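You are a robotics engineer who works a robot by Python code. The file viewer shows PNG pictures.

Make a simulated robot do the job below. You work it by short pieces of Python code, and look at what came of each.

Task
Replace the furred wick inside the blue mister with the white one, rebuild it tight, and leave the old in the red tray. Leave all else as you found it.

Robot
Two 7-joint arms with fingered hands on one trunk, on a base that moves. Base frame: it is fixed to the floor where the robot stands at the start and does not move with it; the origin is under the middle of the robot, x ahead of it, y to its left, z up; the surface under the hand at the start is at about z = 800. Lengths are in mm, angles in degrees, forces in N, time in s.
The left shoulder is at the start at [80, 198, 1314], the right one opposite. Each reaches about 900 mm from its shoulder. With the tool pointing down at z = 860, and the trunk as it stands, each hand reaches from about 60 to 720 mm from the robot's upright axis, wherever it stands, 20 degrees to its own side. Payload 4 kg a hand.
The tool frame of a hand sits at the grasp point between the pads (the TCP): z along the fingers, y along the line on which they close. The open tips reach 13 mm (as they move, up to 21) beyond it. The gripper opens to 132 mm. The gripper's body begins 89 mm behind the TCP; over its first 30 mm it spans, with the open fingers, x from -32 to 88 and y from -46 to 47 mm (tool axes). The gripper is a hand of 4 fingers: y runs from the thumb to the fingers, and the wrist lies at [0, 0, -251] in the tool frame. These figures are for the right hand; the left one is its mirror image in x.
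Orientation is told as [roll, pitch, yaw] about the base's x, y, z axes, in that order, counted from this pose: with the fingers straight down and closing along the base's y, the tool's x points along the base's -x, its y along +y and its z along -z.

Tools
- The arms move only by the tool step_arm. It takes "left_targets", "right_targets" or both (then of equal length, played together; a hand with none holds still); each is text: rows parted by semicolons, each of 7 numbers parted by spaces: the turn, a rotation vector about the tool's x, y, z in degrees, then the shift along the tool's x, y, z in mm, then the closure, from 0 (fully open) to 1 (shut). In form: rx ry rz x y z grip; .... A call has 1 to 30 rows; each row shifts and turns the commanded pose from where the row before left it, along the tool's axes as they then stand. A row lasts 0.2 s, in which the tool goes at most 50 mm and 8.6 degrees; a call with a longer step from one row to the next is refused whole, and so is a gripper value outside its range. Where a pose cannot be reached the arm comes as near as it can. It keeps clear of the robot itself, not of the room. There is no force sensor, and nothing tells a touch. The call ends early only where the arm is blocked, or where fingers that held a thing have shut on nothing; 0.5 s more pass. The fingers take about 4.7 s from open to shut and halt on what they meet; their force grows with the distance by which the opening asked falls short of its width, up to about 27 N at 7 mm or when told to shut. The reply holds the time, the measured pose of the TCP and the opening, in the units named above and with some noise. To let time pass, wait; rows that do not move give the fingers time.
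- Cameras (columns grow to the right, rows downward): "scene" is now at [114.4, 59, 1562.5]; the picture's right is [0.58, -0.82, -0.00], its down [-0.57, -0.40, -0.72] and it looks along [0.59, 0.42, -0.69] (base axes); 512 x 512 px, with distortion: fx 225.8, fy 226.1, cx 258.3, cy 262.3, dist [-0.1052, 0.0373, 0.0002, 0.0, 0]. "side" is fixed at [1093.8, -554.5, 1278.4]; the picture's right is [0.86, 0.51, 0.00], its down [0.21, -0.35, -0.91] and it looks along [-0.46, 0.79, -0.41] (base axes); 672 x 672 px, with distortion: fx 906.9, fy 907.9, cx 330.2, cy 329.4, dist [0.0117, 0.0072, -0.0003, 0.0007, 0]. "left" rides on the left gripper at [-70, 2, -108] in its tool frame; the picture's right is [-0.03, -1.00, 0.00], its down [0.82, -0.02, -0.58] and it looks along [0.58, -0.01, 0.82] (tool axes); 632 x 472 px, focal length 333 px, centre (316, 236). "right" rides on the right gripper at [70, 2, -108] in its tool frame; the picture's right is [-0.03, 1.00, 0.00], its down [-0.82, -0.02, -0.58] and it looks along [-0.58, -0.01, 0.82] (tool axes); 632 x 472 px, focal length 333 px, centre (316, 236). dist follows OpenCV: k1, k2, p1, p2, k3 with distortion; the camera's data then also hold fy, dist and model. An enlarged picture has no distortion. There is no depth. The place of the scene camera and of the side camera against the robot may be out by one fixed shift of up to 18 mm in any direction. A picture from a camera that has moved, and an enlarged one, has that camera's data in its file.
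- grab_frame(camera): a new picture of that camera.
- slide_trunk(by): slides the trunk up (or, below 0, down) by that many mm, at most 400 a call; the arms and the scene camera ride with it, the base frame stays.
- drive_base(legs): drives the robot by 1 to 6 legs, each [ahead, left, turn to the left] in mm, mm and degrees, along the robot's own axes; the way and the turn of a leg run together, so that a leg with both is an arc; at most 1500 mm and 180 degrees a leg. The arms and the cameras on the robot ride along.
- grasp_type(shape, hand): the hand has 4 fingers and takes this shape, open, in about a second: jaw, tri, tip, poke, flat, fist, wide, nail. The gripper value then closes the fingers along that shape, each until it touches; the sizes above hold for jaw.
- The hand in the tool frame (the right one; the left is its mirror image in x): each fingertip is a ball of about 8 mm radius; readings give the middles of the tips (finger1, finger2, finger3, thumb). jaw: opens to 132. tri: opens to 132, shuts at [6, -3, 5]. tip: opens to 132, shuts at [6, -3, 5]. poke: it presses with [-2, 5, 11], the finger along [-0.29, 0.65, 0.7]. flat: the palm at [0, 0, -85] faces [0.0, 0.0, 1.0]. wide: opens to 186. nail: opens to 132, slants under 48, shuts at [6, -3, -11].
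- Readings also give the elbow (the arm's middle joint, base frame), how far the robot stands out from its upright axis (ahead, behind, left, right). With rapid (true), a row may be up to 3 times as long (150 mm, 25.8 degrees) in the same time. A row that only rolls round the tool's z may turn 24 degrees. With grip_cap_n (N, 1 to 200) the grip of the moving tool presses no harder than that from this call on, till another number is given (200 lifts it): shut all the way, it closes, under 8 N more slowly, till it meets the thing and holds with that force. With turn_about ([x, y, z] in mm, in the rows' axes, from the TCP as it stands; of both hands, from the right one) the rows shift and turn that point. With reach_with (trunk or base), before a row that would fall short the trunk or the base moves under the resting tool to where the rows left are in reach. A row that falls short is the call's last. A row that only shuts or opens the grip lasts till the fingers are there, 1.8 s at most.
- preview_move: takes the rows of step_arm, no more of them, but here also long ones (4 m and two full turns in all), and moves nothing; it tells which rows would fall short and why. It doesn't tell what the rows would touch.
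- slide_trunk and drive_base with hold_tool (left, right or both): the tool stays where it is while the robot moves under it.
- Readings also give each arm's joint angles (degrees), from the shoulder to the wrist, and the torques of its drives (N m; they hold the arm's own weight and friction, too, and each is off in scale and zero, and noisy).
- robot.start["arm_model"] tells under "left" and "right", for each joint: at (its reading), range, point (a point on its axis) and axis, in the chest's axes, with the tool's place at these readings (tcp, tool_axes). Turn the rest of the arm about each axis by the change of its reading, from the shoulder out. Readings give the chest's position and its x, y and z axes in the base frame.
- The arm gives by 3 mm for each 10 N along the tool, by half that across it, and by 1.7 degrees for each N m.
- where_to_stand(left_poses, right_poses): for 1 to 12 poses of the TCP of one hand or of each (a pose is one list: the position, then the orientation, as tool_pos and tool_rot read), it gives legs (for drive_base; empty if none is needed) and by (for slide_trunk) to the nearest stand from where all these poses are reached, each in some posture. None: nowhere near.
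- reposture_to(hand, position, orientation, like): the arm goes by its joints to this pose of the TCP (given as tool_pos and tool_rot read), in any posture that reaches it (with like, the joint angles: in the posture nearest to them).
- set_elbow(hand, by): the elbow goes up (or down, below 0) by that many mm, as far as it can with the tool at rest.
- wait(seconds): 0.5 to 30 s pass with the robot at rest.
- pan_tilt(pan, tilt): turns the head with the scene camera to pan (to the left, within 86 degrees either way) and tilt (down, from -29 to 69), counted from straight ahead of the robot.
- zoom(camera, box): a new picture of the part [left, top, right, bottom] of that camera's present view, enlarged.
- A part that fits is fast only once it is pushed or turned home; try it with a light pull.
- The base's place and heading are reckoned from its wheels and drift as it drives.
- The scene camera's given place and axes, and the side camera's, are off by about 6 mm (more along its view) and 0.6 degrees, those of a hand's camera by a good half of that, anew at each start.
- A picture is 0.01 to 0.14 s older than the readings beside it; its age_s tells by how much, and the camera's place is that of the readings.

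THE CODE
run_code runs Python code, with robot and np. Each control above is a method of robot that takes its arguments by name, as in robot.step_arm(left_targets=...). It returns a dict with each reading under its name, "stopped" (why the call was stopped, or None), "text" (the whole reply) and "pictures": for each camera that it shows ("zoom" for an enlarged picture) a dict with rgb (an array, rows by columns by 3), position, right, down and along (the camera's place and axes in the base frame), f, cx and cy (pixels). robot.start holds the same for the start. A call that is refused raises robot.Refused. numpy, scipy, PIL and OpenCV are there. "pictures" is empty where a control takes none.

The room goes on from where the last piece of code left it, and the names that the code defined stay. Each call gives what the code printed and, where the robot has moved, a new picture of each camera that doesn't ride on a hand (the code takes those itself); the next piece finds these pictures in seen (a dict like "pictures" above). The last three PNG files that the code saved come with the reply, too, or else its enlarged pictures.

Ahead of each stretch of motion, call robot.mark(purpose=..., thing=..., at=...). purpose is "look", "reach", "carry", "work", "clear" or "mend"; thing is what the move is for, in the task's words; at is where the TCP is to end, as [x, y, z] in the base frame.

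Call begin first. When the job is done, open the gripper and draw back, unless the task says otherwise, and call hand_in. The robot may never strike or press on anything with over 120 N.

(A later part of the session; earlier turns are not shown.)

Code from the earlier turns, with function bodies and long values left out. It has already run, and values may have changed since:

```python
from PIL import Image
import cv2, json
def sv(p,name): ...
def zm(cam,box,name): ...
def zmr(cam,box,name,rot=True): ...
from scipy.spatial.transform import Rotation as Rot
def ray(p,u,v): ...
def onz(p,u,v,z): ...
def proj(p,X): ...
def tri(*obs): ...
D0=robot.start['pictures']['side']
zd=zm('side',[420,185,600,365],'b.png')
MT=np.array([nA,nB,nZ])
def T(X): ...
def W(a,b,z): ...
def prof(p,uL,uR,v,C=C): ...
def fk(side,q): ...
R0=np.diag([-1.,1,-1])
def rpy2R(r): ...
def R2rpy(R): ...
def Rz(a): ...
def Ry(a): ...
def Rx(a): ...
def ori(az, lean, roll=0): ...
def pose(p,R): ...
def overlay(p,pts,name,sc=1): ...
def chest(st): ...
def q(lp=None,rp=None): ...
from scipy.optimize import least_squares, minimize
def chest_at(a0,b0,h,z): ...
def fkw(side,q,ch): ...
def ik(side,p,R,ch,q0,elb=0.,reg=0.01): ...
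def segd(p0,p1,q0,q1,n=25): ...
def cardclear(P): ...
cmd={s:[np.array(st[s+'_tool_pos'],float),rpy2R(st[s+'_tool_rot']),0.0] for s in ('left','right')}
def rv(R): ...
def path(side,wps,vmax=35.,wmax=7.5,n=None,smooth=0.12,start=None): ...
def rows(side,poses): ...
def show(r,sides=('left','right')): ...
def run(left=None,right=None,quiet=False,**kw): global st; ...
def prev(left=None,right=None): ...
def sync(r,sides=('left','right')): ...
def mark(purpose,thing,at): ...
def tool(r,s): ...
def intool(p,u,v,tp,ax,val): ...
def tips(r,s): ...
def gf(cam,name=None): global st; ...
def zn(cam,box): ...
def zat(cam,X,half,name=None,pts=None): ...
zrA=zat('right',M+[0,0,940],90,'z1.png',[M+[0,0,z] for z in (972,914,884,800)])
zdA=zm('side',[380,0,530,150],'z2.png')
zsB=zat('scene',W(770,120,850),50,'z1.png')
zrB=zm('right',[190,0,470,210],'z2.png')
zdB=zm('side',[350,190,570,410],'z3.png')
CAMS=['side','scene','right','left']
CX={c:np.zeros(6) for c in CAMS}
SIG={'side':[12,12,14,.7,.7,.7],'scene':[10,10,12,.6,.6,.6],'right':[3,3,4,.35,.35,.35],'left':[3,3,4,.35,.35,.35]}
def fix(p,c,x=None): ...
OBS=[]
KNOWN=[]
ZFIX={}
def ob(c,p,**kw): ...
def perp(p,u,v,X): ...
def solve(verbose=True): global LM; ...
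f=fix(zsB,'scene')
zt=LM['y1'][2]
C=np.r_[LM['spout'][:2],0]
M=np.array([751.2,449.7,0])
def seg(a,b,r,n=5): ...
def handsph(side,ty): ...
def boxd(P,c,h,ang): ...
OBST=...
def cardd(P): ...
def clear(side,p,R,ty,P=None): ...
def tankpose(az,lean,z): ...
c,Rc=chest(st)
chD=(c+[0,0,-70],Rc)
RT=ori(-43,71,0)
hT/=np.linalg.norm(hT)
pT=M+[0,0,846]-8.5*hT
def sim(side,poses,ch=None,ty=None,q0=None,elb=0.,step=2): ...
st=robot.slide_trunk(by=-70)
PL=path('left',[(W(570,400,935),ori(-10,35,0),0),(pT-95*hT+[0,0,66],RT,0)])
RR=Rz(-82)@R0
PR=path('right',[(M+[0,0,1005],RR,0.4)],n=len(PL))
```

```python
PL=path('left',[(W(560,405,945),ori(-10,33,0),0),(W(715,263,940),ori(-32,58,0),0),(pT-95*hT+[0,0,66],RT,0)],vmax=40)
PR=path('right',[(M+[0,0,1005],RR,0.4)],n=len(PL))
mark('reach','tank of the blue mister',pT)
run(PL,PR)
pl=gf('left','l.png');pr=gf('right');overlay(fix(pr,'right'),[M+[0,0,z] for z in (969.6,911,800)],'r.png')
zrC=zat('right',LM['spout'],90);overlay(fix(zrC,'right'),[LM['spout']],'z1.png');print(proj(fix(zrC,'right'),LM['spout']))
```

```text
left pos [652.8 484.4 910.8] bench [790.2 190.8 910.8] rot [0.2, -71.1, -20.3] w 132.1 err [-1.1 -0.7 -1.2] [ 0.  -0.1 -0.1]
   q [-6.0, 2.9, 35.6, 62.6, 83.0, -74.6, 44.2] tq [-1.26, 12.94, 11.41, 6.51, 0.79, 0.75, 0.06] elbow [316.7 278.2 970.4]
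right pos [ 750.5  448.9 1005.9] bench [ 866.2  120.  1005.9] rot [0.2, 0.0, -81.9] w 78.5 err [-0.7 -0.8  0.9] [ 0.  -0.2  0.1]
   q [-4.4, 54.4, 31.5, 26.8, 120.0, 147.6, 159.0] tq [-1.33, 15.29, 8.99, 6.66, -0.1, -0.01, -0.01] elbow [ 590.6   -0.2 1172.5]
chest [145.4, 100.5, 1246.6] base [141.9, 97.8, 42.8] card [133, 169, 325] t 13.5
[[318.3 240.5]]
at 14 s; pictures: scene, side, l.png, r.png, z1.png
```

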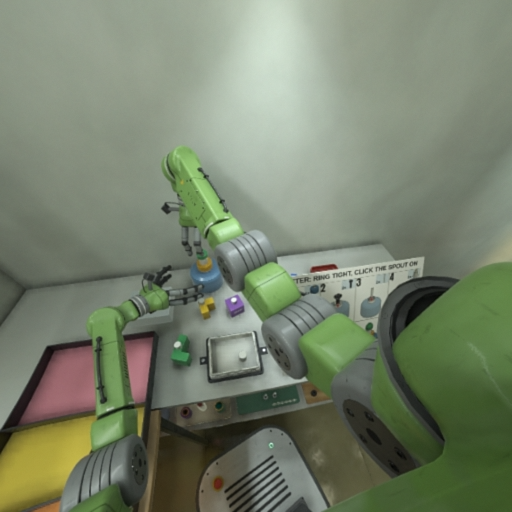

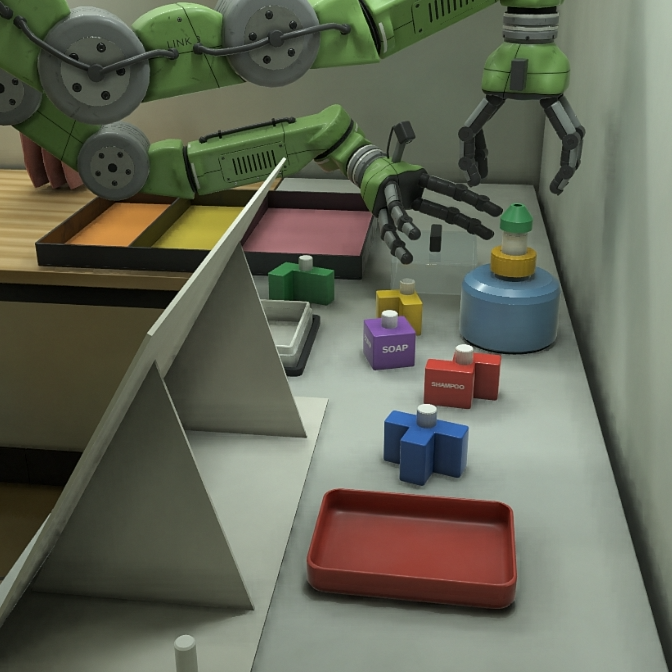

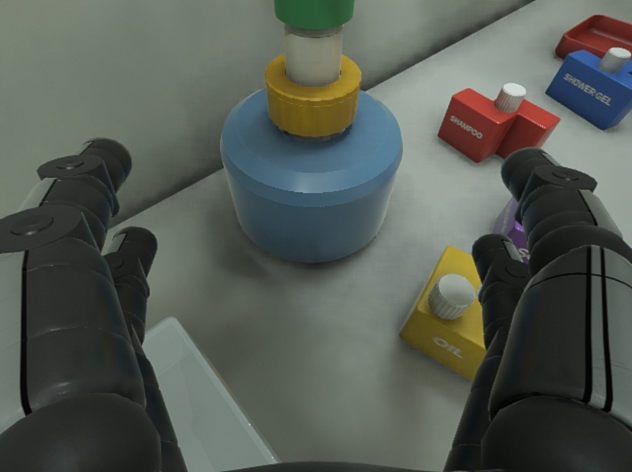

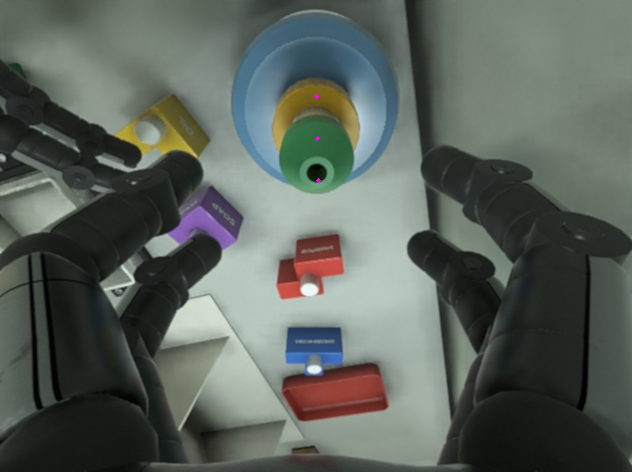

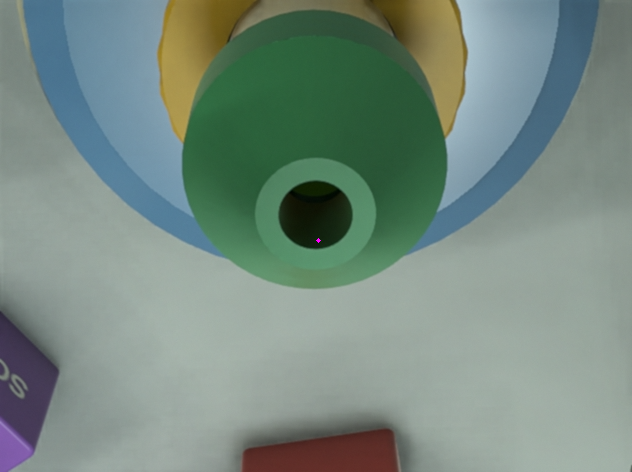

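```python
ps=[gf('right') for i in range(4)]
print([np.round(p['position'],1).tolist() for p in ps],[np.round(p['along'],4).tolist() for p in ps])
zrD=zm('right',[110,90,490,375],'z1.png');overlay(fix(zrD,'right'),list(tips(st,'right'))+list(LM.values()),'z1.png',2)
zlD=gf('left');overlay(fix(zlD,'left'),list(tips(st,'left'))+list(LM.values()),'z2.png',2)
zdD=zm('side',[385,120,585,320],'z3.png');overlay(fix(zdD,'side'),list(tips(st,'left'))+list(tips(st,'right')),'z3.png',2)
st3=st
```

```text
[[742.3, 518.0, 1112.9], [742.3, 518.0, 1112.9], [742.3, 518.0, 1112.9], [742.3, 518.0, 1112.9]] [[0.0689, -0.5737, -0.8162], [0.0689, -0.5737, -0.8162], [0.0689, -0.5737, -0.8162], [0.0689, -0.5737, -0.8162]]
at 14 s; pictures: z1.png, z2.png, z3.png
```

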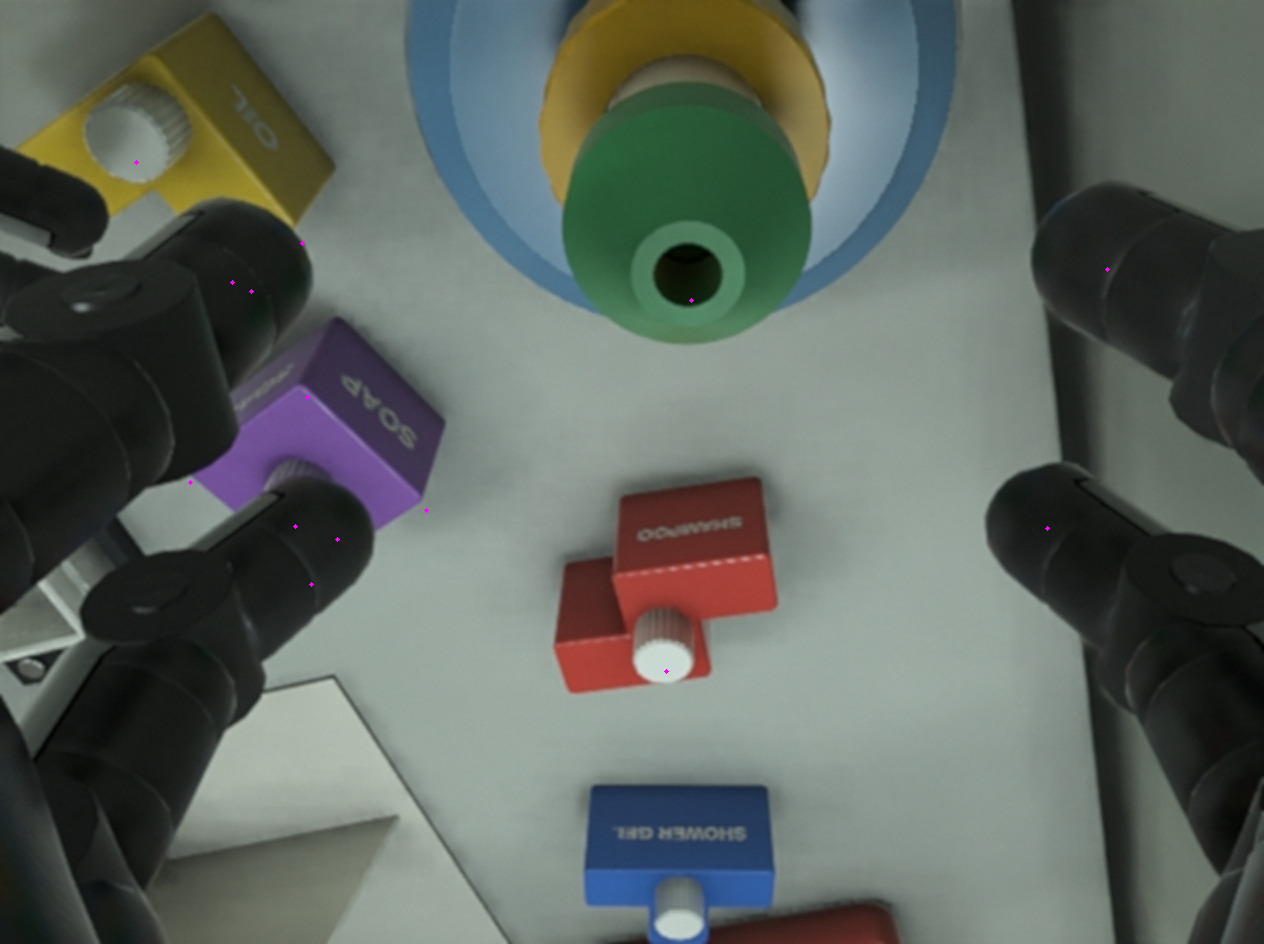

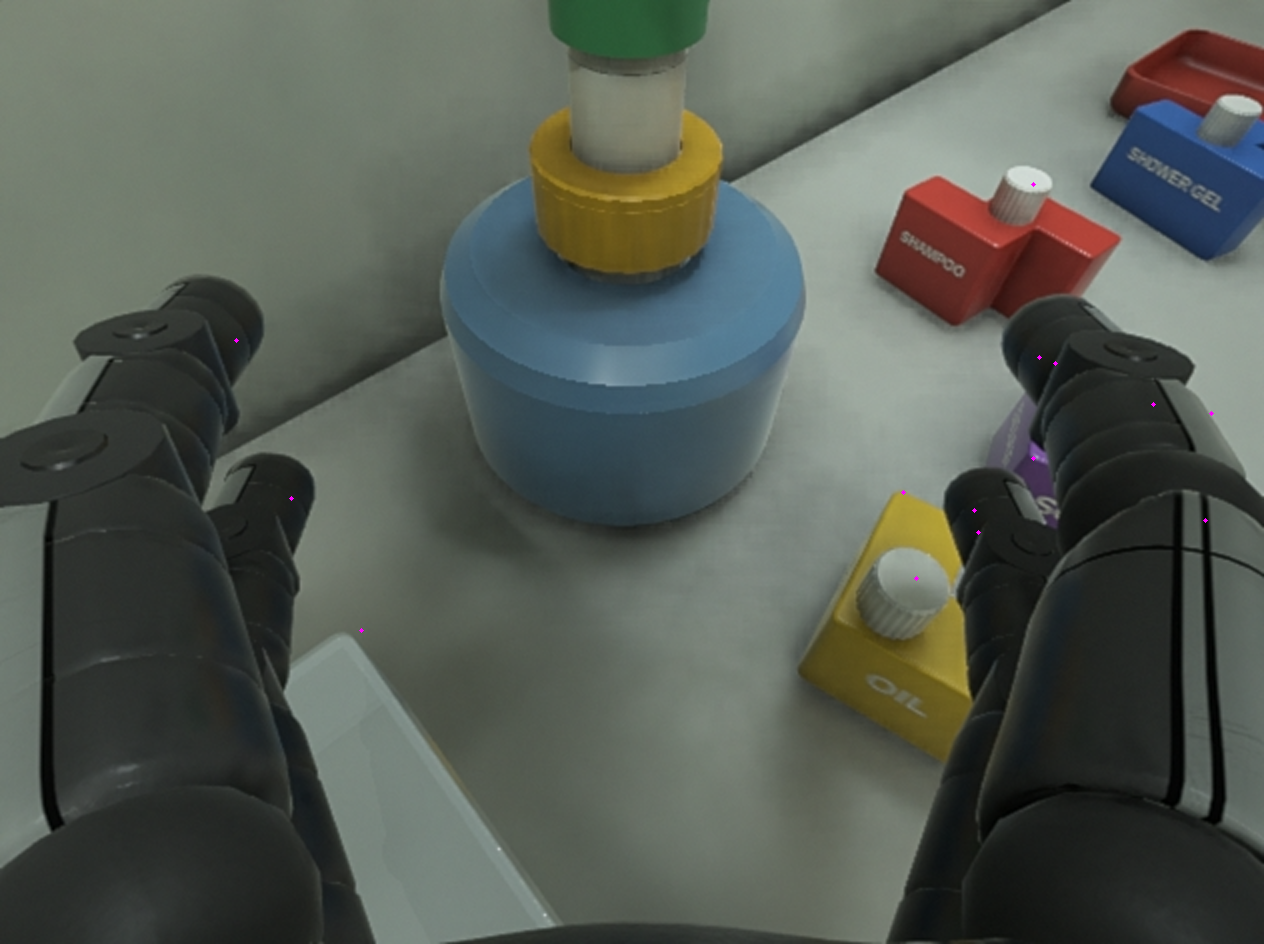

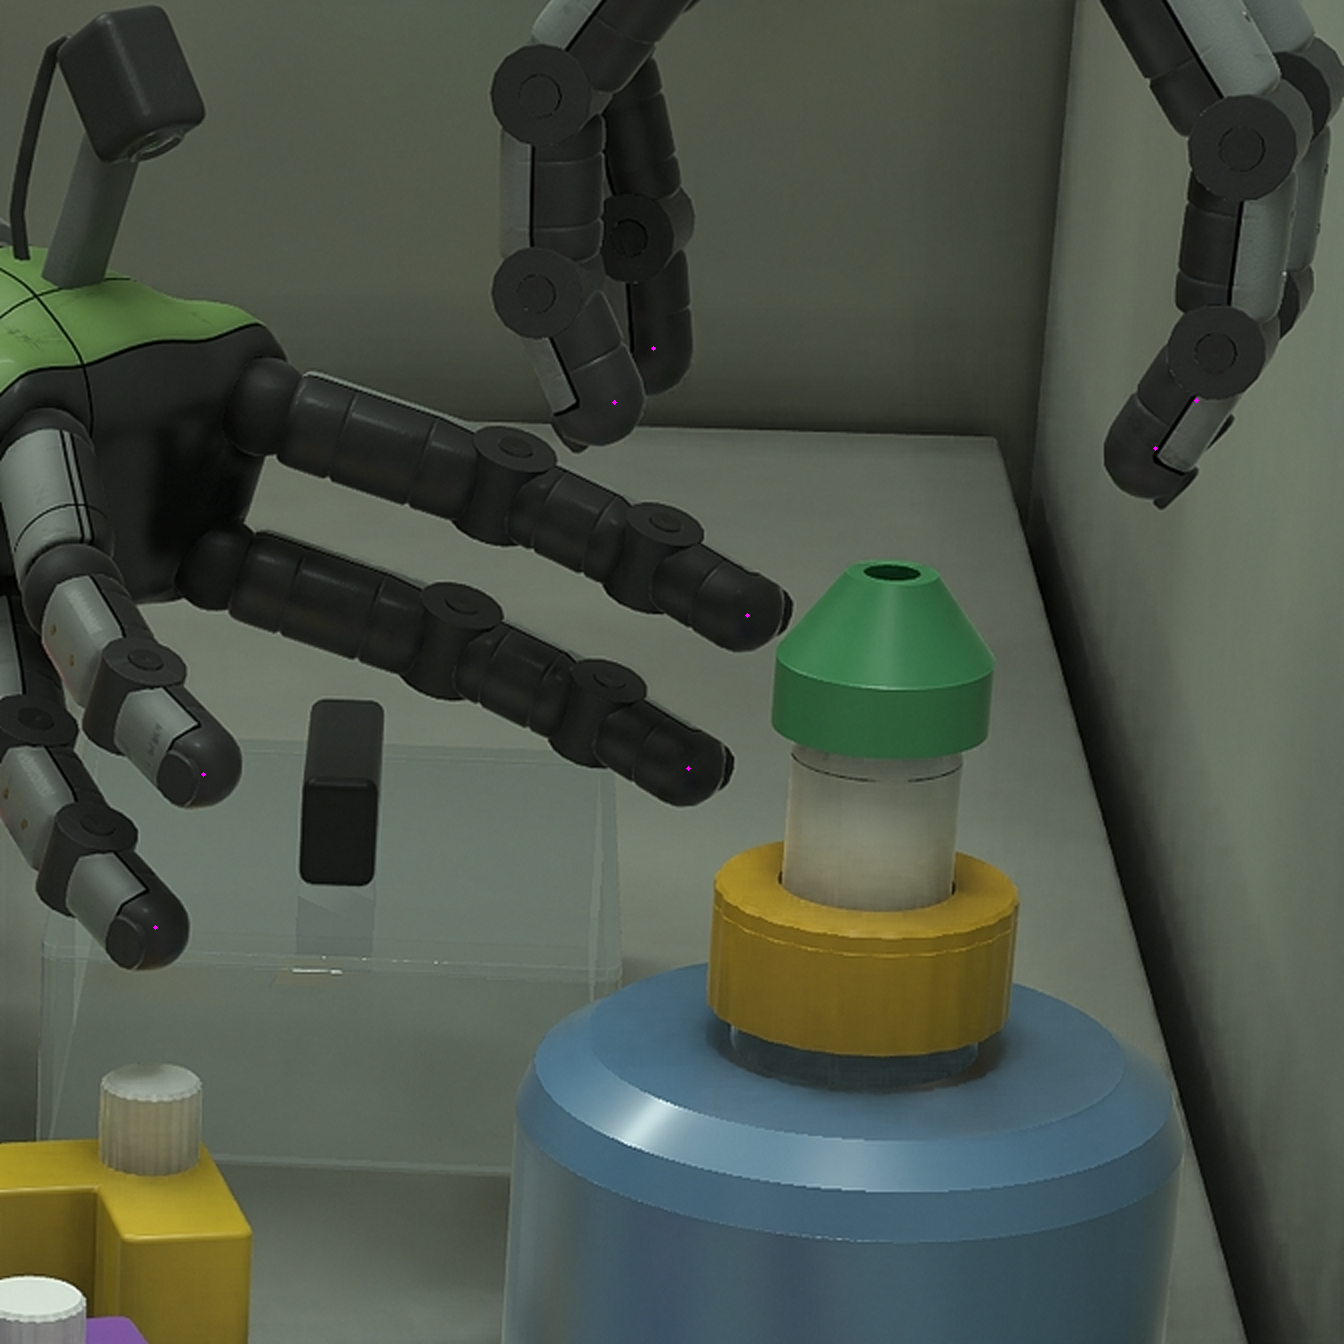

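```python
h2=lambda u,v:((u+.5)/2-.5,(v+.5)/2-.5)
ob('right',zrD,spout=h2(688,274),rk=h2(663,660),s4=h2(302,388),s1=h2(421,496),y1=h2(297,226),yk=h2(127,145))
ob('right',zrC,spout=(316,215))
ob('left',zlD,rk=h2(1027,181),yk=h2(910,581),y1=h2(897,493),lid1=h2(346,631))
ob('side',zdD,spout=h2(893,572))
def ntips(r,s,ty):
    p,R=tool(r,s);sx=1 if s=='right' else -1
    return [p+R@np.array(f) for f in ([18*sx,ty,5],[-18*sx,ty,5],[-18*sx,-ty,5],[18*sx,-ty,5])]
print(st['right_fingertips'])
for X,uv in zip(ntips(st,'right',47.3),[(1112,263),(1047,524),(315,535),(235,276)]): KNOWN.append(('right',zrD,X,*h2(*uv)))
for X,uv in zip(ntips(st,'left',74),[(213,325),(274,492),(984,505),(1052,343)]): KNOWN.append(('left',zlD,X,*h2(*uv)))
for X,uv in zip(ntips(st,'left',74),[(745,612),(685,767),(148,928),(200,767)]): KNOWN.append(('side',zdD,X,*h2(*uv)))
for X,uv in zip(ntips(st,'right',47.3)[1:],[(1148,452),(602,402),(650,352)]): KNOWN.append(('side',zdD,X,*h2(*uv)))
solve()
for c,p,n,u,v in OBS:
    if n=='spout': print(c,T(perp(fix(p,c),u,v,LM[n])))
for c,p,X,u,v in KNOWN: print(c,T(perp(fix(p,c),u,v,X)))
p,R=tool(st,'right');print(R.T@(zrD['position']-p));p,R=tool(st,'left');print(R.T@(zlD['position']-p))
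```

```text
[[18.0, 47.3, 5.9], [-17.9, 46.4, 5.2], [-17.7, -46.4, 5.6], [18.2, -48.3, 4.8]]
{'side': [2.32, 3.83, -1.83, -0.11, -0.37, -0.03], 'scene': [0.13, 8.14, 4.14, -0.23, -0.22, 0.23], 'right': [-0.4, 1.49, -0.3, 0.3, 0.61, -0.3], 'left': [0.88, 1.11, 4.91, 0.03, -0.11, 0.01]} rms 0.45 max 1.7
lid1 [665.  555.8 846.8] [829.3 251.8 846.8]
lid2 [558.6 508.  846.6] [712.7 249.4 846.6]
rk [768.  270.8 859.2] [812.7 -50.8 859.2]
s1 [689.7 314.  843.2] [757.6  19.6 843.2]
s2 [653.1 280.  844.4] [710.6   2.6 844.4]
s3 [620.3 316.2 844.1] [694.6  48.7 844.1]
s4 [656.7 349.5 843.6] [741.1  65.2 843.6]
sk [655.1 314.9 859.2] [726.   33.9 859.2]
spout [752.  452.  969.2] [868.8 122.2 969.2]
y1 [658.7 396.5 842.8] [761.3 107.7 842.8]
y2 [639.4 382.6 842.9] [738.1 102.3 842.9]
yk [626.8 419.6 859.5] [740.9 141.3 859.5]
scene [0.2 0.  0.2]
right [-0.1  0.3 -0.1]
right [-0.2  0.5 -0.1]
side [ 0.1 -0.1 -0.2]
right [-0.  -0.5  0.2]
right [-0.1 -0.3  0.1]
side [ 0.1 -0.  -0.1]
side [ 0.7 -0.1 -0.7]
side [-1.1 -0.  -0.4]
side [-0.  -0.  -0.2]
side [-0.4  0.1  0.8]
right [-1.2  0.2 -0.7]
right [-0.9  0.  -0.3]
right [-0.1 -0.1  0.1]
right [-0.2 -0.1  0.2]
right [ 0.8 -0.7 -0.2]
left [-0.2 -0.2 -0.3]
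left [ 0.2 -0.2  0.2]
left [-0.2 -0.   0. ]
left [-0.3  0.3 -0.4]
side [-0.5 -0.1 -0.6]
side [0.1 0.1 0.2]
side [-0.2  0.2  0.7]
side [-0.6  0.1  0.4]
side [ 0.4 -0.   0.1]
side [0.  0.2 0.6]
side [0.6 0.1 0.3]
[  69.6    2.  -107. ]
[ -70.     2.4 -108.6]
at 14 s; pictures: none, as the robot has not moved
```

```python
M=np.array([752.,452.,0])
pT=M+[0,0,846]-8*hT+np.array([.5,.3,.5])
PL=path('left',[(pT-38*hT+[0,0,20],RT,0),(pT,RT,0)],vmax=18)
PR=path('right',[(M+[0.3,0.4,975],RR,0.42),(M+[0.3,0.4,904.5],RR,0.5)],n=len(PL))
sim('left',PL,step=3);sim('right',PR,step=4)
mark('reach','tank and ring of the blue mister',pT)
run(PL,PR)
mark('work','tank of the blue mister',pT)
def grip(side,g,n=1): return [(cmd[side][0],cmd[side][1],g)]*n
run(left=grip('left',0.22,2))
print(st['left_fingertips']);show(st,['right'])
pr=gf('right');overlay(fix(pr,'right'),[M+[0,0,z] for z in (969.2,911)],'r.png');pl=gf('left','l.png')
zdE=zm('side',[395,150,615,370],'z3.png');overlay(fix(zdE,'side'),[LM['spout']],'z3.png')
```

```text
0 [794.9 188.1 908.5] [ -6.4   4.4  34.7  61.2  82.9 -73.8  43.5] 0.0 [('yelk', 19), ('handle', 29), ('yel1', 35)]
3 [821.7 165.6 881. ] [ -9.8  11.2  28.7  54.3  82.3 -66.8  36.7] 0.0 [('yelk', 1), ('yel1', 12), ('yel2', 13)]
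6 [852.  138.5 854.8] [-13.4  20.9  20.8  45.4  83.6 -59.2  28.1] 0.0 [('yel2', 6), ('yel1', 6), ('yelk', 7)]
8 [863.6 127.8 846.5] [-14.8  25.3  17.2  41.6  84.8 -56.5  24.3] 0.0 [('lid', 10), ('yel1', 13), ('yel2', 13)]
0 [ 867.5  120.8 1000.1] [ -4.3  56.2  28.2  27.2 121.7 145.6 160.7] 0.0 [('wall', 29), ('card', 65), ('yelk', 142)]
4 [869.3 122.5 947.8] [ -4.4  54.2  21.4  32.1 127.7 137.6 166.8] 0.0 [('wall', 28), ('card', 43), ('yelk', 101)]
8 [869.3 122.5 904.5] [ -4.4  53.2  16.   34.3 132.8 130.1 171.9] 0.0 [('wall', 28), ('card', 30), ('yel1', 76)]
left pos [743.9 454.4 845. ] bench [862.3 127.6 845. ] rot [0.1, -71.0, -20.0] w 132.1 err [-1.1 -0.6 -1.5] [ 0.  -0.   0.1]
   q [-14.8, 24.0, 17.8, 43.7, 84.0, -56.9, 25.8] tq [-1.17, 15.49, 12.09, 6.95, 0.62, 0.52, 0.14] elbow [384.7 263.9 989.8]
right pos [751.2 452.6 904.3] bench [868.3 123.1 904.3] rot [0.2, -0.1, -81.9] w 66.2 err [-1.1  0.2 -0.2] [-0.1 -0.2  0.1]
   q [-4.5, 50.8, 20.2, 33.3, 132.0, 131.1, 171.3] tq [-1.11, 15.07, 9.16, 7.21, -0.18, 0.15, -0.18] elbow [ 585.3   -2.9 1118.1]
chest [145.7, 98.9, 1243.3] base [141.9, 97.8, 42.8] card [97, 131, 307] t 15.9
left pos [742.8 455.3 846.8] bench [861.7 128.9 846.8] rot [0.2, -70.9, -20.0] w 116.1 err [-2.2  0.3  0.3] [0.1 0.1 0.2]
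   q [-14.7, 23.8, 17.9, 43.9, 83.9, -57.0, 25.9] tq [-1.91, 16.15, 12.33, 7.13, 0.72, 0.65, 0.12] elbow [385.1 262.7 989.3]
chest [145.2, 98.9, 1243.3] base [141.9, 97.8, 42.8] card [97, 131, 307] t 17.0
[[-18.1, 64.6, 6.5], [17.7, 62.9, 6.6], [18.0, -64.1, 6.0], [-18.2, -65.1, 5.8]]
right pos [750.9 452.2 904.4] bench [867.9 122.9 904.4] rot [0.2, -0.1, -81.9] w 66.2 err [-1.4 -0.2 -0.1] [-0.1 -0.2  0.1]
   q [-4.4, 50.7, 20.4, 33.3, 132.0, 131.2, 171.2] tq [-1.15, 15.61, 8.84, 6.78, -0.09, -0.02, 0.03] elbow [ 585.3   -1.7 1118. ]
chest [145.2, 98.9, 1243.3] base [141.9, 97.8, 42.8] card [97, 131, 307] t 17.0
at 17 s; pictures: scene, side, r.png, l.png, z3.png
```

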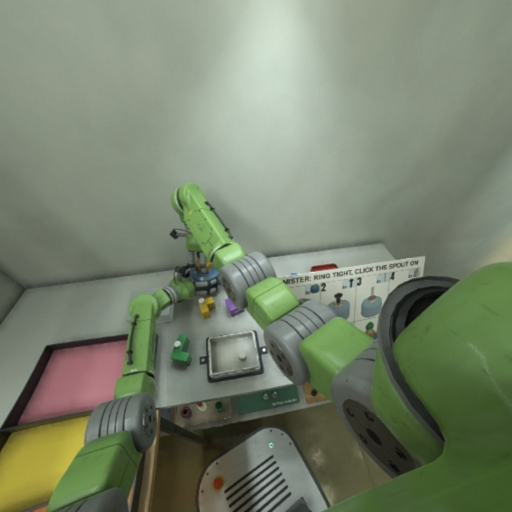

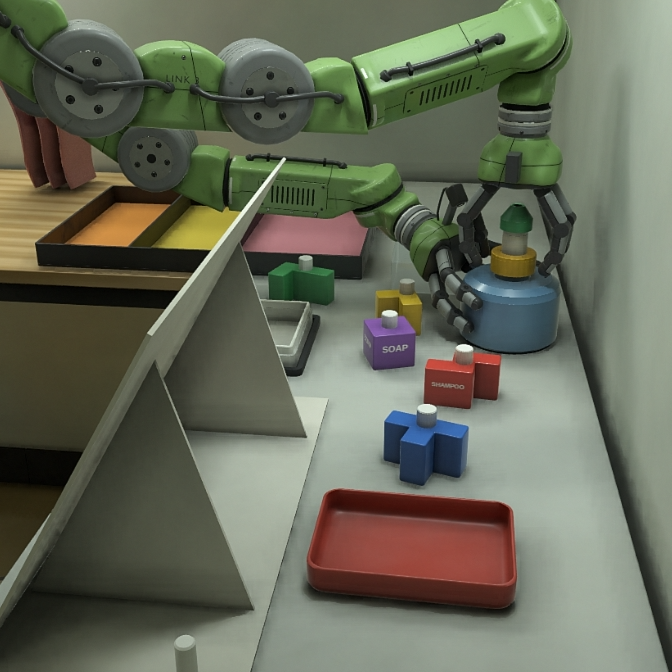

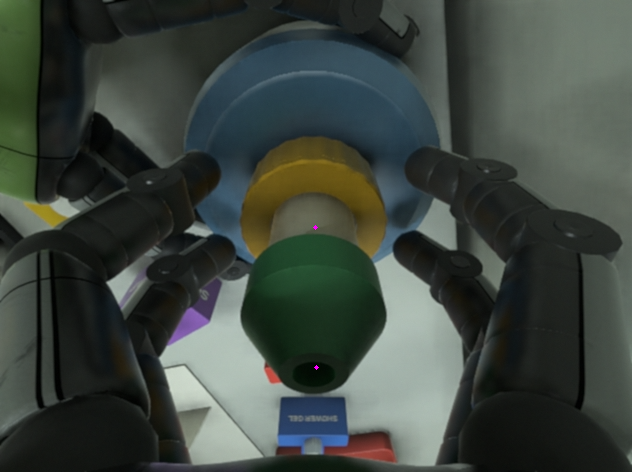

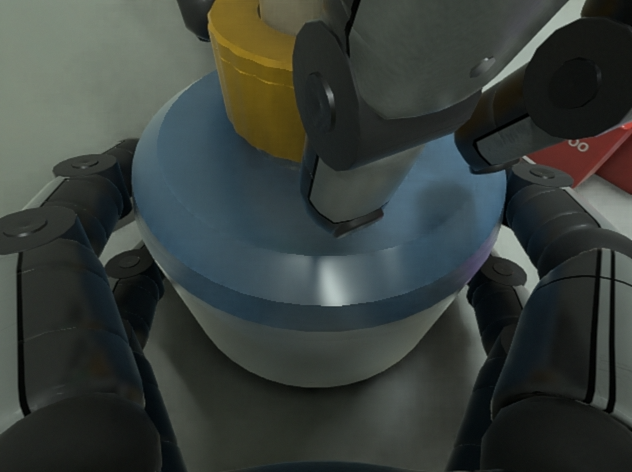

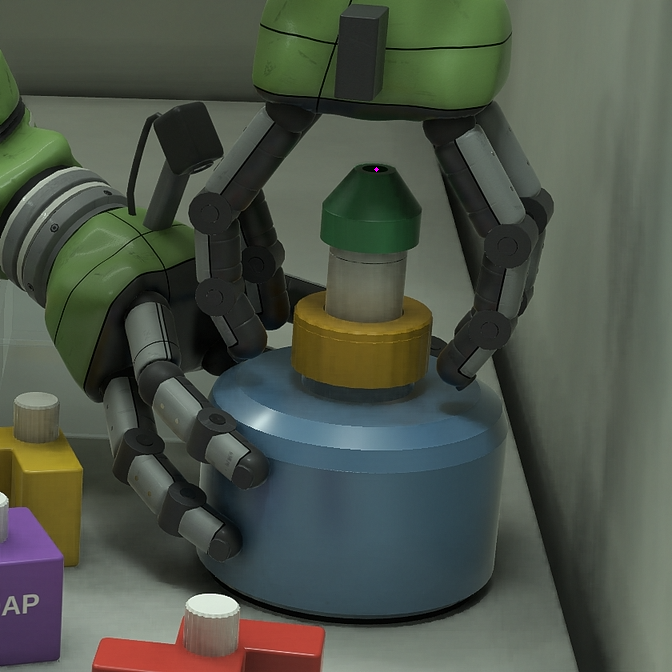

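```python
mark('work','ring of the blue mister',cmd['right'][0])
run(right=grip('right',0.78,2))
print(st['right_fingertips'])
pr=gf('right');overlay(fix(pr,'right'),[M+[0,0,z] for z in (969.2,911)],'r.png');pl=gf('left','l.png')
BOXM=[455,195,575,315]
zref=zm('side',BOXM,'z3.png')
def diffside(name='d.png'):
    a=D0['rgb'].astype(float);b=gf('side')['rgb'].astype(float)
    Image.fromarray(np.clip(np.abs(a-b*a.mean()/b.mean())*4,0,255).astype(np.uint8)).save(name)
a=cv2.cvtColor(D0['rgb'][275:312,372:422].astype(np.uint8),cv2.COLOR_RGB2GRAY).astype(np.float32);b=cv2.cvtColor(gf('side')['rgb'][275:312,372:422].astype(np.uint8),cv2.COLOR_RGB2GRAY).astype(np.float32)
print('yellow shift px',cv2.phaseCorrelate(a,b))
```

```text
right pos [752.  450.7 903.3] bench [868.3 121.  903.3] rot [0.1, -0.1, -81.9] w 39.2 err [-0.3 -1.7 -1.2] [-0.1 -0.1  0.1]
   q [-4.4, 50.9, 20.1, 33.2, 132.2, 131.0, 171.4] tq [-1.47, 16.56, 10.41, 8.12, 0.17, -0.12, -0.05] elbow [ 585.3   -1.7 1118. ]
chest [145.3, 98.6, 1243.3] base [141.9, 97.8, 42.8] card [96, 131, 307] t 19.3
[[18.4, 25.1, 4.7], [-17.4, 24.8, 4.3], [-17.8, -26.6, 4.0], [19.2, -25.4, 3.5]]
yellow shift px ((-0.2726710135291377, -0.08722764905767022), 0.6200543270111084)
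at 19 s; pictures: scene, side, r.png, l.png, z3.png
```

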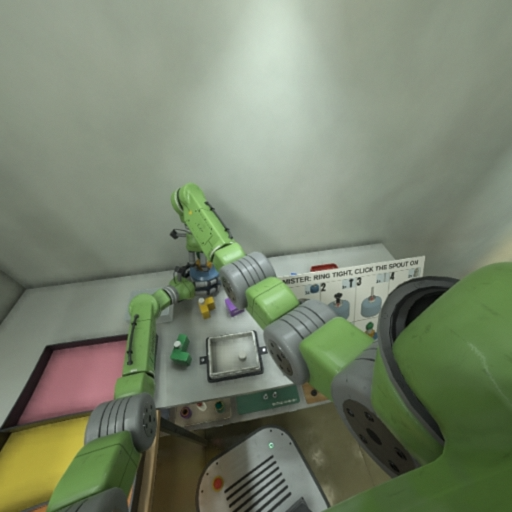

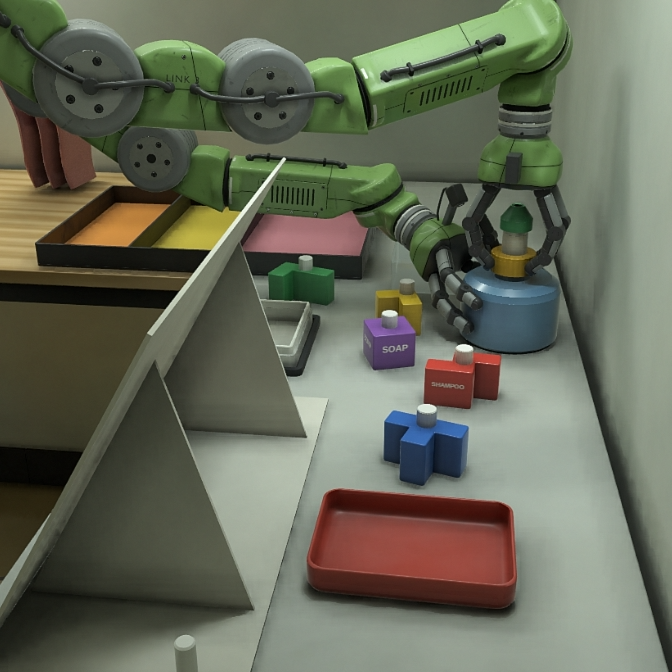

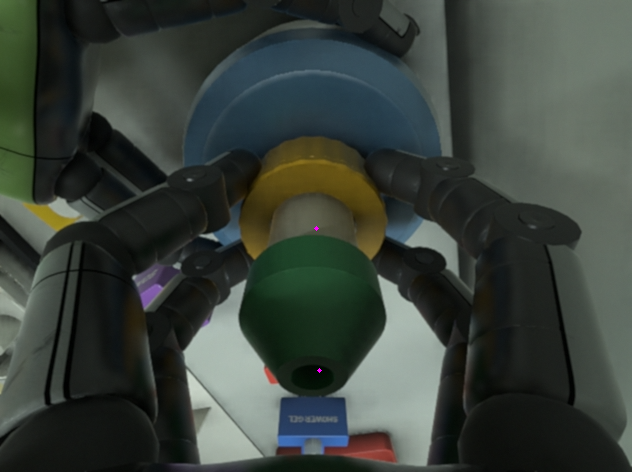

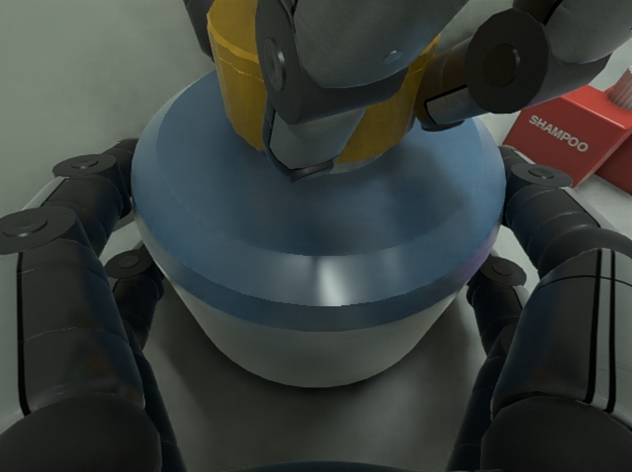

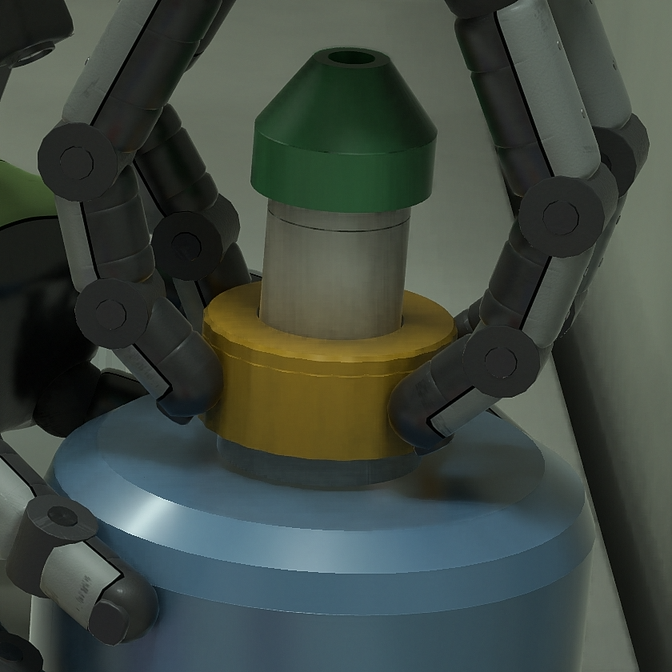

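```python
BOXR=[226,120,406,255]
def side_by(ps,name): Image.fromarray(np.hstack([np.asarray(p['rgb']).astype(np.uint8) for p in ps])).save(name)
ra=zn('right',BOXR)
def turn(deg,dz,step=12.,g=None,dxy=(0,0)):
    p,R,g0=cmd['right'];n=int(np.ceil(abs(deg)/step))+1
    w=np.ones(n);w[[0,-1]]=.5;t=np.cumsum(w)/w.sum()
    return [(p+np.array([dxy[0],dxy[1],dz])*s,Rz(deg*s)@R,g0 if g is None else g) for s in t]
mark('work','ring of the blue mister',cmd['right'][0]+[0,0,1])
run(right=turn(90,1.0,step=8));ang=90
print(st['right_fingertips'],st['left_fingertips'],st['left_tool_pos'],st['left_tool_rot'])
rb=zn('right',BOXR);side_by([ra,rb],'z1.png')
z90=zn('side',BOXM);side_by([zref,z90],'z2.png');pl=gf('left','l.png')
```

```text
right pos [752.4 451.7 904.6] bench [869.1 121.8 904.6] rot [0.1, -0.2, 8.0] w 39.0 err [ 0.1 -0.7 -0.9] [ 0.1 -0.2  0. ]
   q [-4.4, 48.8, 30.0, 22.2, 136.0, 125.2, 85.1] tq [-2.63, 16.99, 10.95, 8.33, 0.52, 1.14, -0.11] elbow [ 585.7   -2.5 1134.5]
chest [147.4, 100.1, 1244.2] base [141.9, 97.8, 42.8] card [105, 134, 308] t 22.4
[[18.4, 25.1, 4.7], [-17.4, 24.8, 4.3], [-18.2, -24.9, 3.7], [20.4, -25.4, 3.9]] [[-18.1, 64.6, 6.5], [17.7, 62.9, 6.6], [18.0, -64.1, 6.0], [-18.2, -65.1, 5.8]] [743.1, 455.3, 846.8] [0.3, -71.0, -19.9]
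at 22 s; pictures: scene, side, z1.png, z2.png, l.png
```

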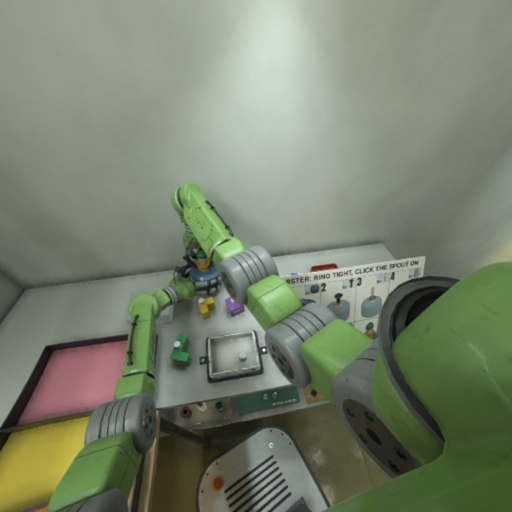

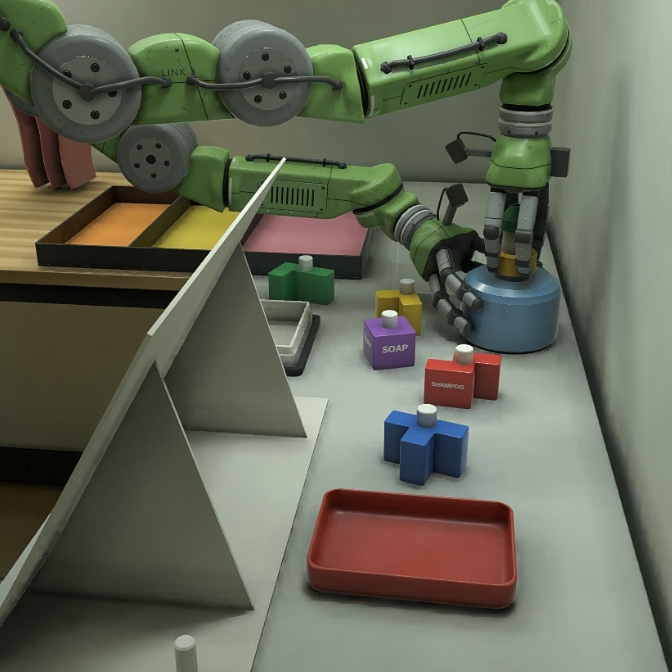

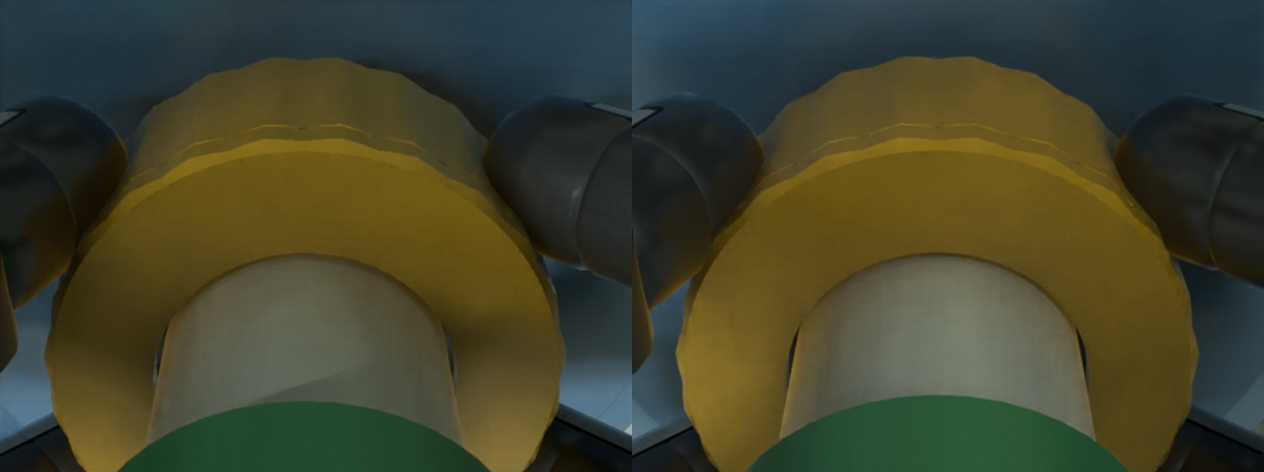

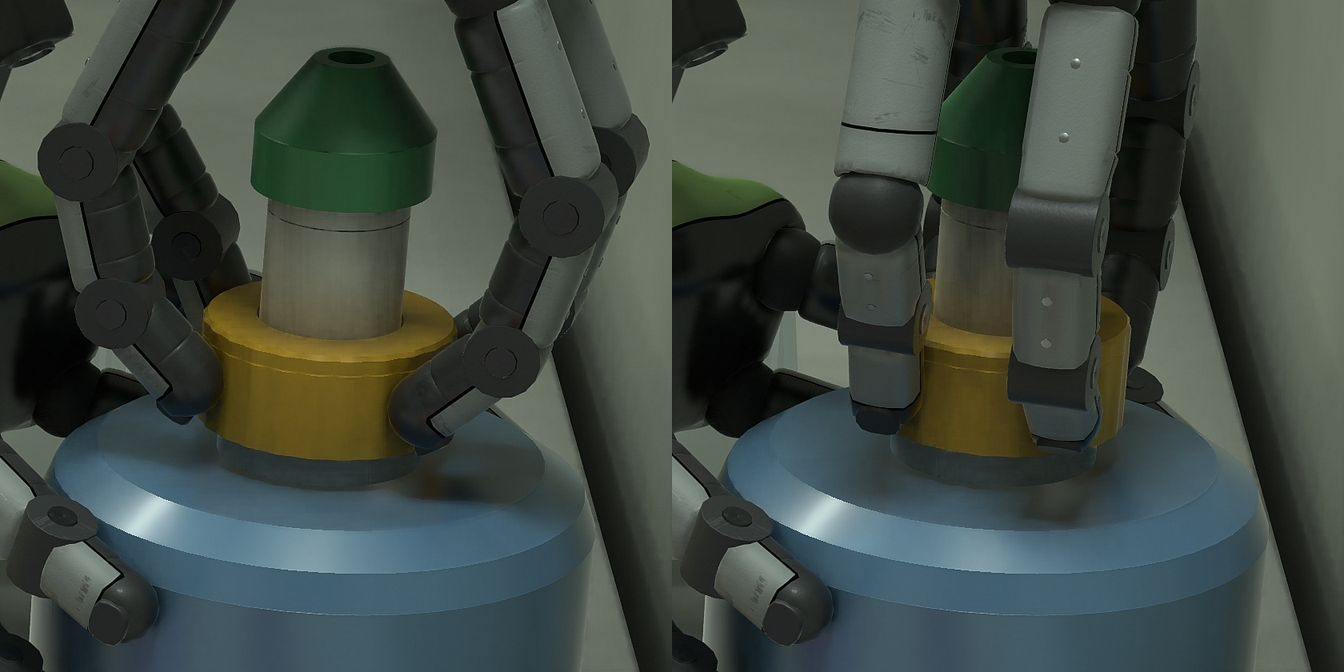

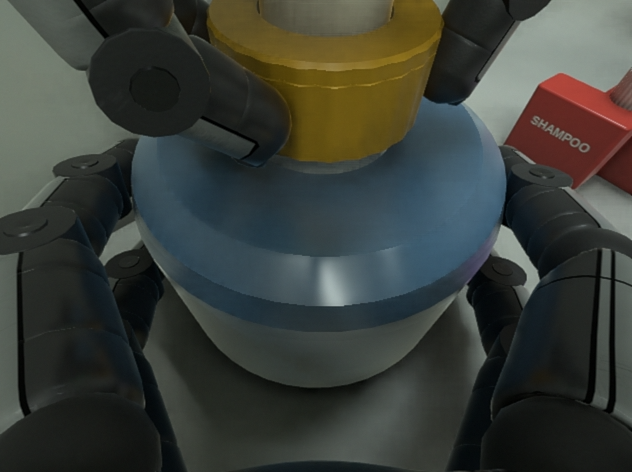

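```python
def ringrise(z):
    im=np.asarray(z['rgb']).astype(float);y=(im[:,:,0]-im[:,:,2])[:,305:345].mean(1)
    seg_=y[380:480];i=np.argmin(np.diff(seg_));return 380+i
mark('work','ring of the blue mister',cmd['right'][0]+[0,0,1.3])
run(right=turn(162,1.3,step=13));ang+=162
print(st['right_fingertips'])
rb=zn('right',BOXR);side_by([ra,rb],'z1.png')
z252=zn('side',BOXM);side_by([zref,z252],'z2.png');pl=gf('left','l.png')
print(ringrise(zref),ringrise(z90),ringrise(z252))
```

```text
right pos [750.7 452.6 904.3] bench [867.9 123.3 904.3] rot [0.3, -0.2, 169.8] w 39.4 err [-1.6  0.2 -2.5] [-0.3  0.2 -0.2]
   q [-4.5, 49.7, 32.4, 16.7, 137.4, 122.7, -75.2] tq [-1.44, 16.97, 10.78, 8.2, -0.07, 0.34, 0.01] elbow [ 584.4   -5.3 1145.7]
chest [146.9, 100.4, 1244.6] base [141.9, 97.8, 42.8] card [113, 138, 310] t 25.7
[[18.4, 25.1, 4.7], [-17.4, 24.8, 4.3], [-18.2, -24.9, 3.7], [18.6, -25.7, 4.5]]
459 455 449
at 26 s; pictures: scene, side, z1.png, z2.png, l.png
```

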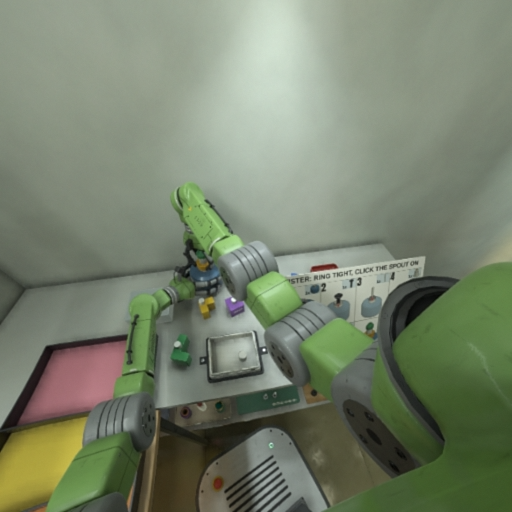

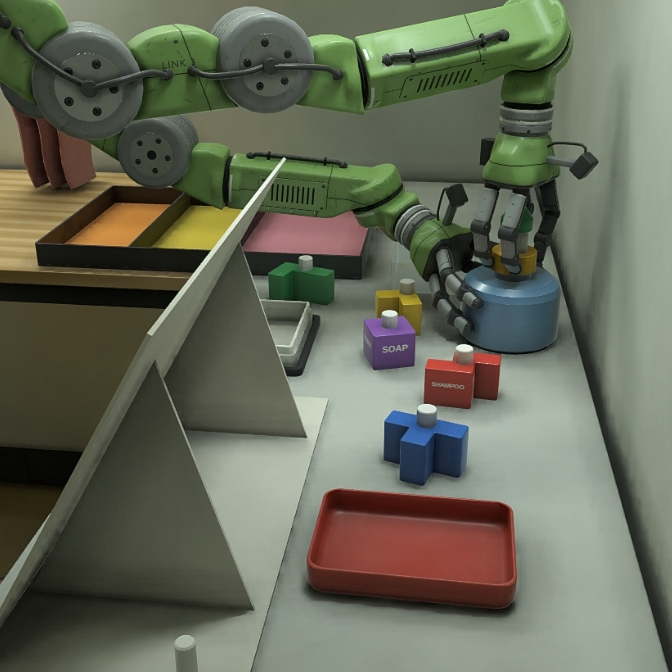

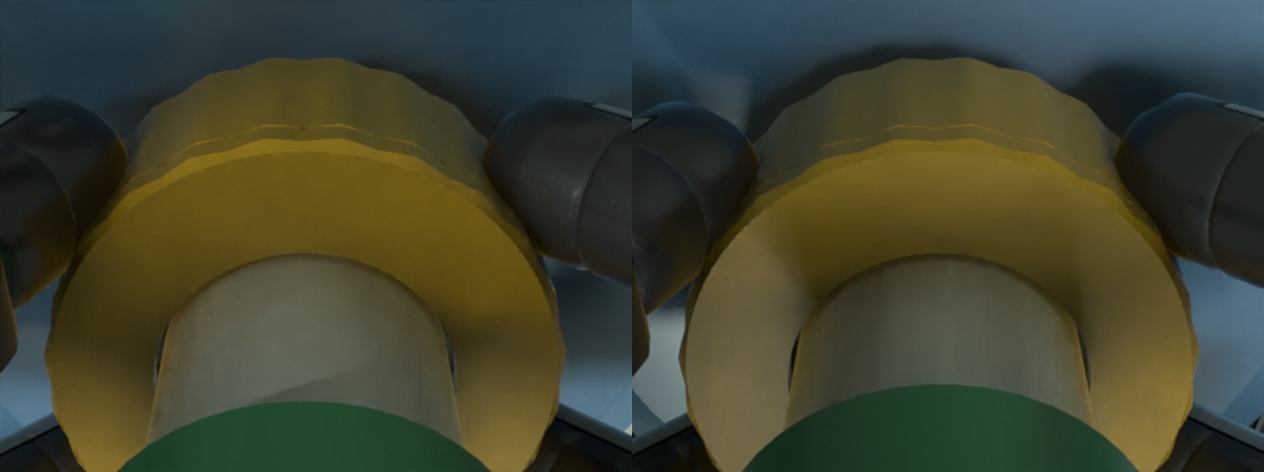

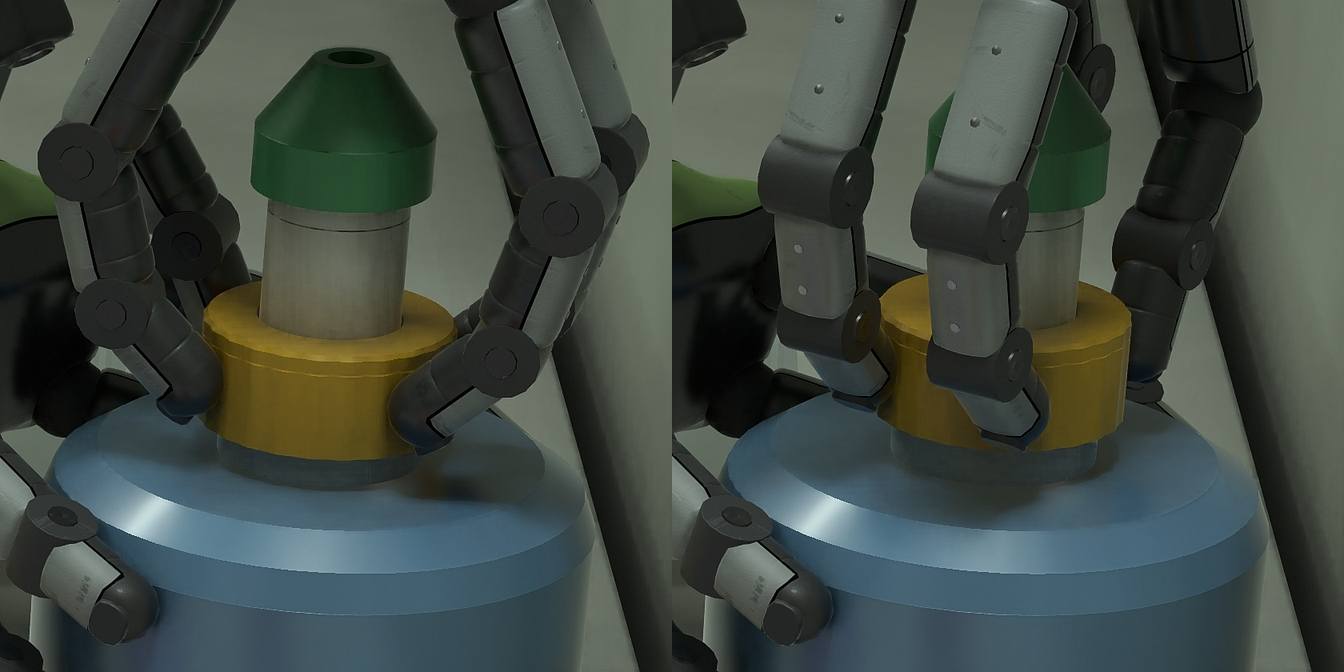

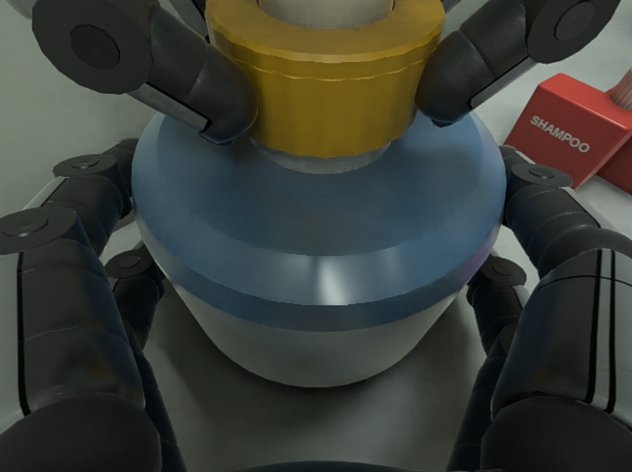

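```python
def rel(side,d,g=None,n=2,R=None): 
    return path(side,[(cmd[side][0]+np.array(d,float),R,g)],n=n)
mark('work','ring of the blue mister',cmd['right'][0]+[0,0,2])
run(right=rel('right',[0,0,2],n=1))
z=zn('side',BOXM);print(ringrise(z));side_by([z252,z],'z2.png')
```

```text
right pos [750.7 452.5 904.4] bench [867.8 123.2 904.4] rot [0.4, 0.0, 169.7] w 39.0 err [-1.6  0.1 -4.4] [-0.4  0.1 -0.3]
   q [-4.5, 49.6, 32.7, 16.6, 137.3, 122.9, -75.2] tq [-1.81, 17.56, 11.83, 9.25, -0.02, 0.49, 0.0] elbow [ 584.4   -5.3 1145.7]
chest [147.2, 100.5, 1244.6] base [141.9, 97.8, 42.8] card [113, 138, 310] t 26.4
450
at 26 s; pictures: scene, side, z2.png
```

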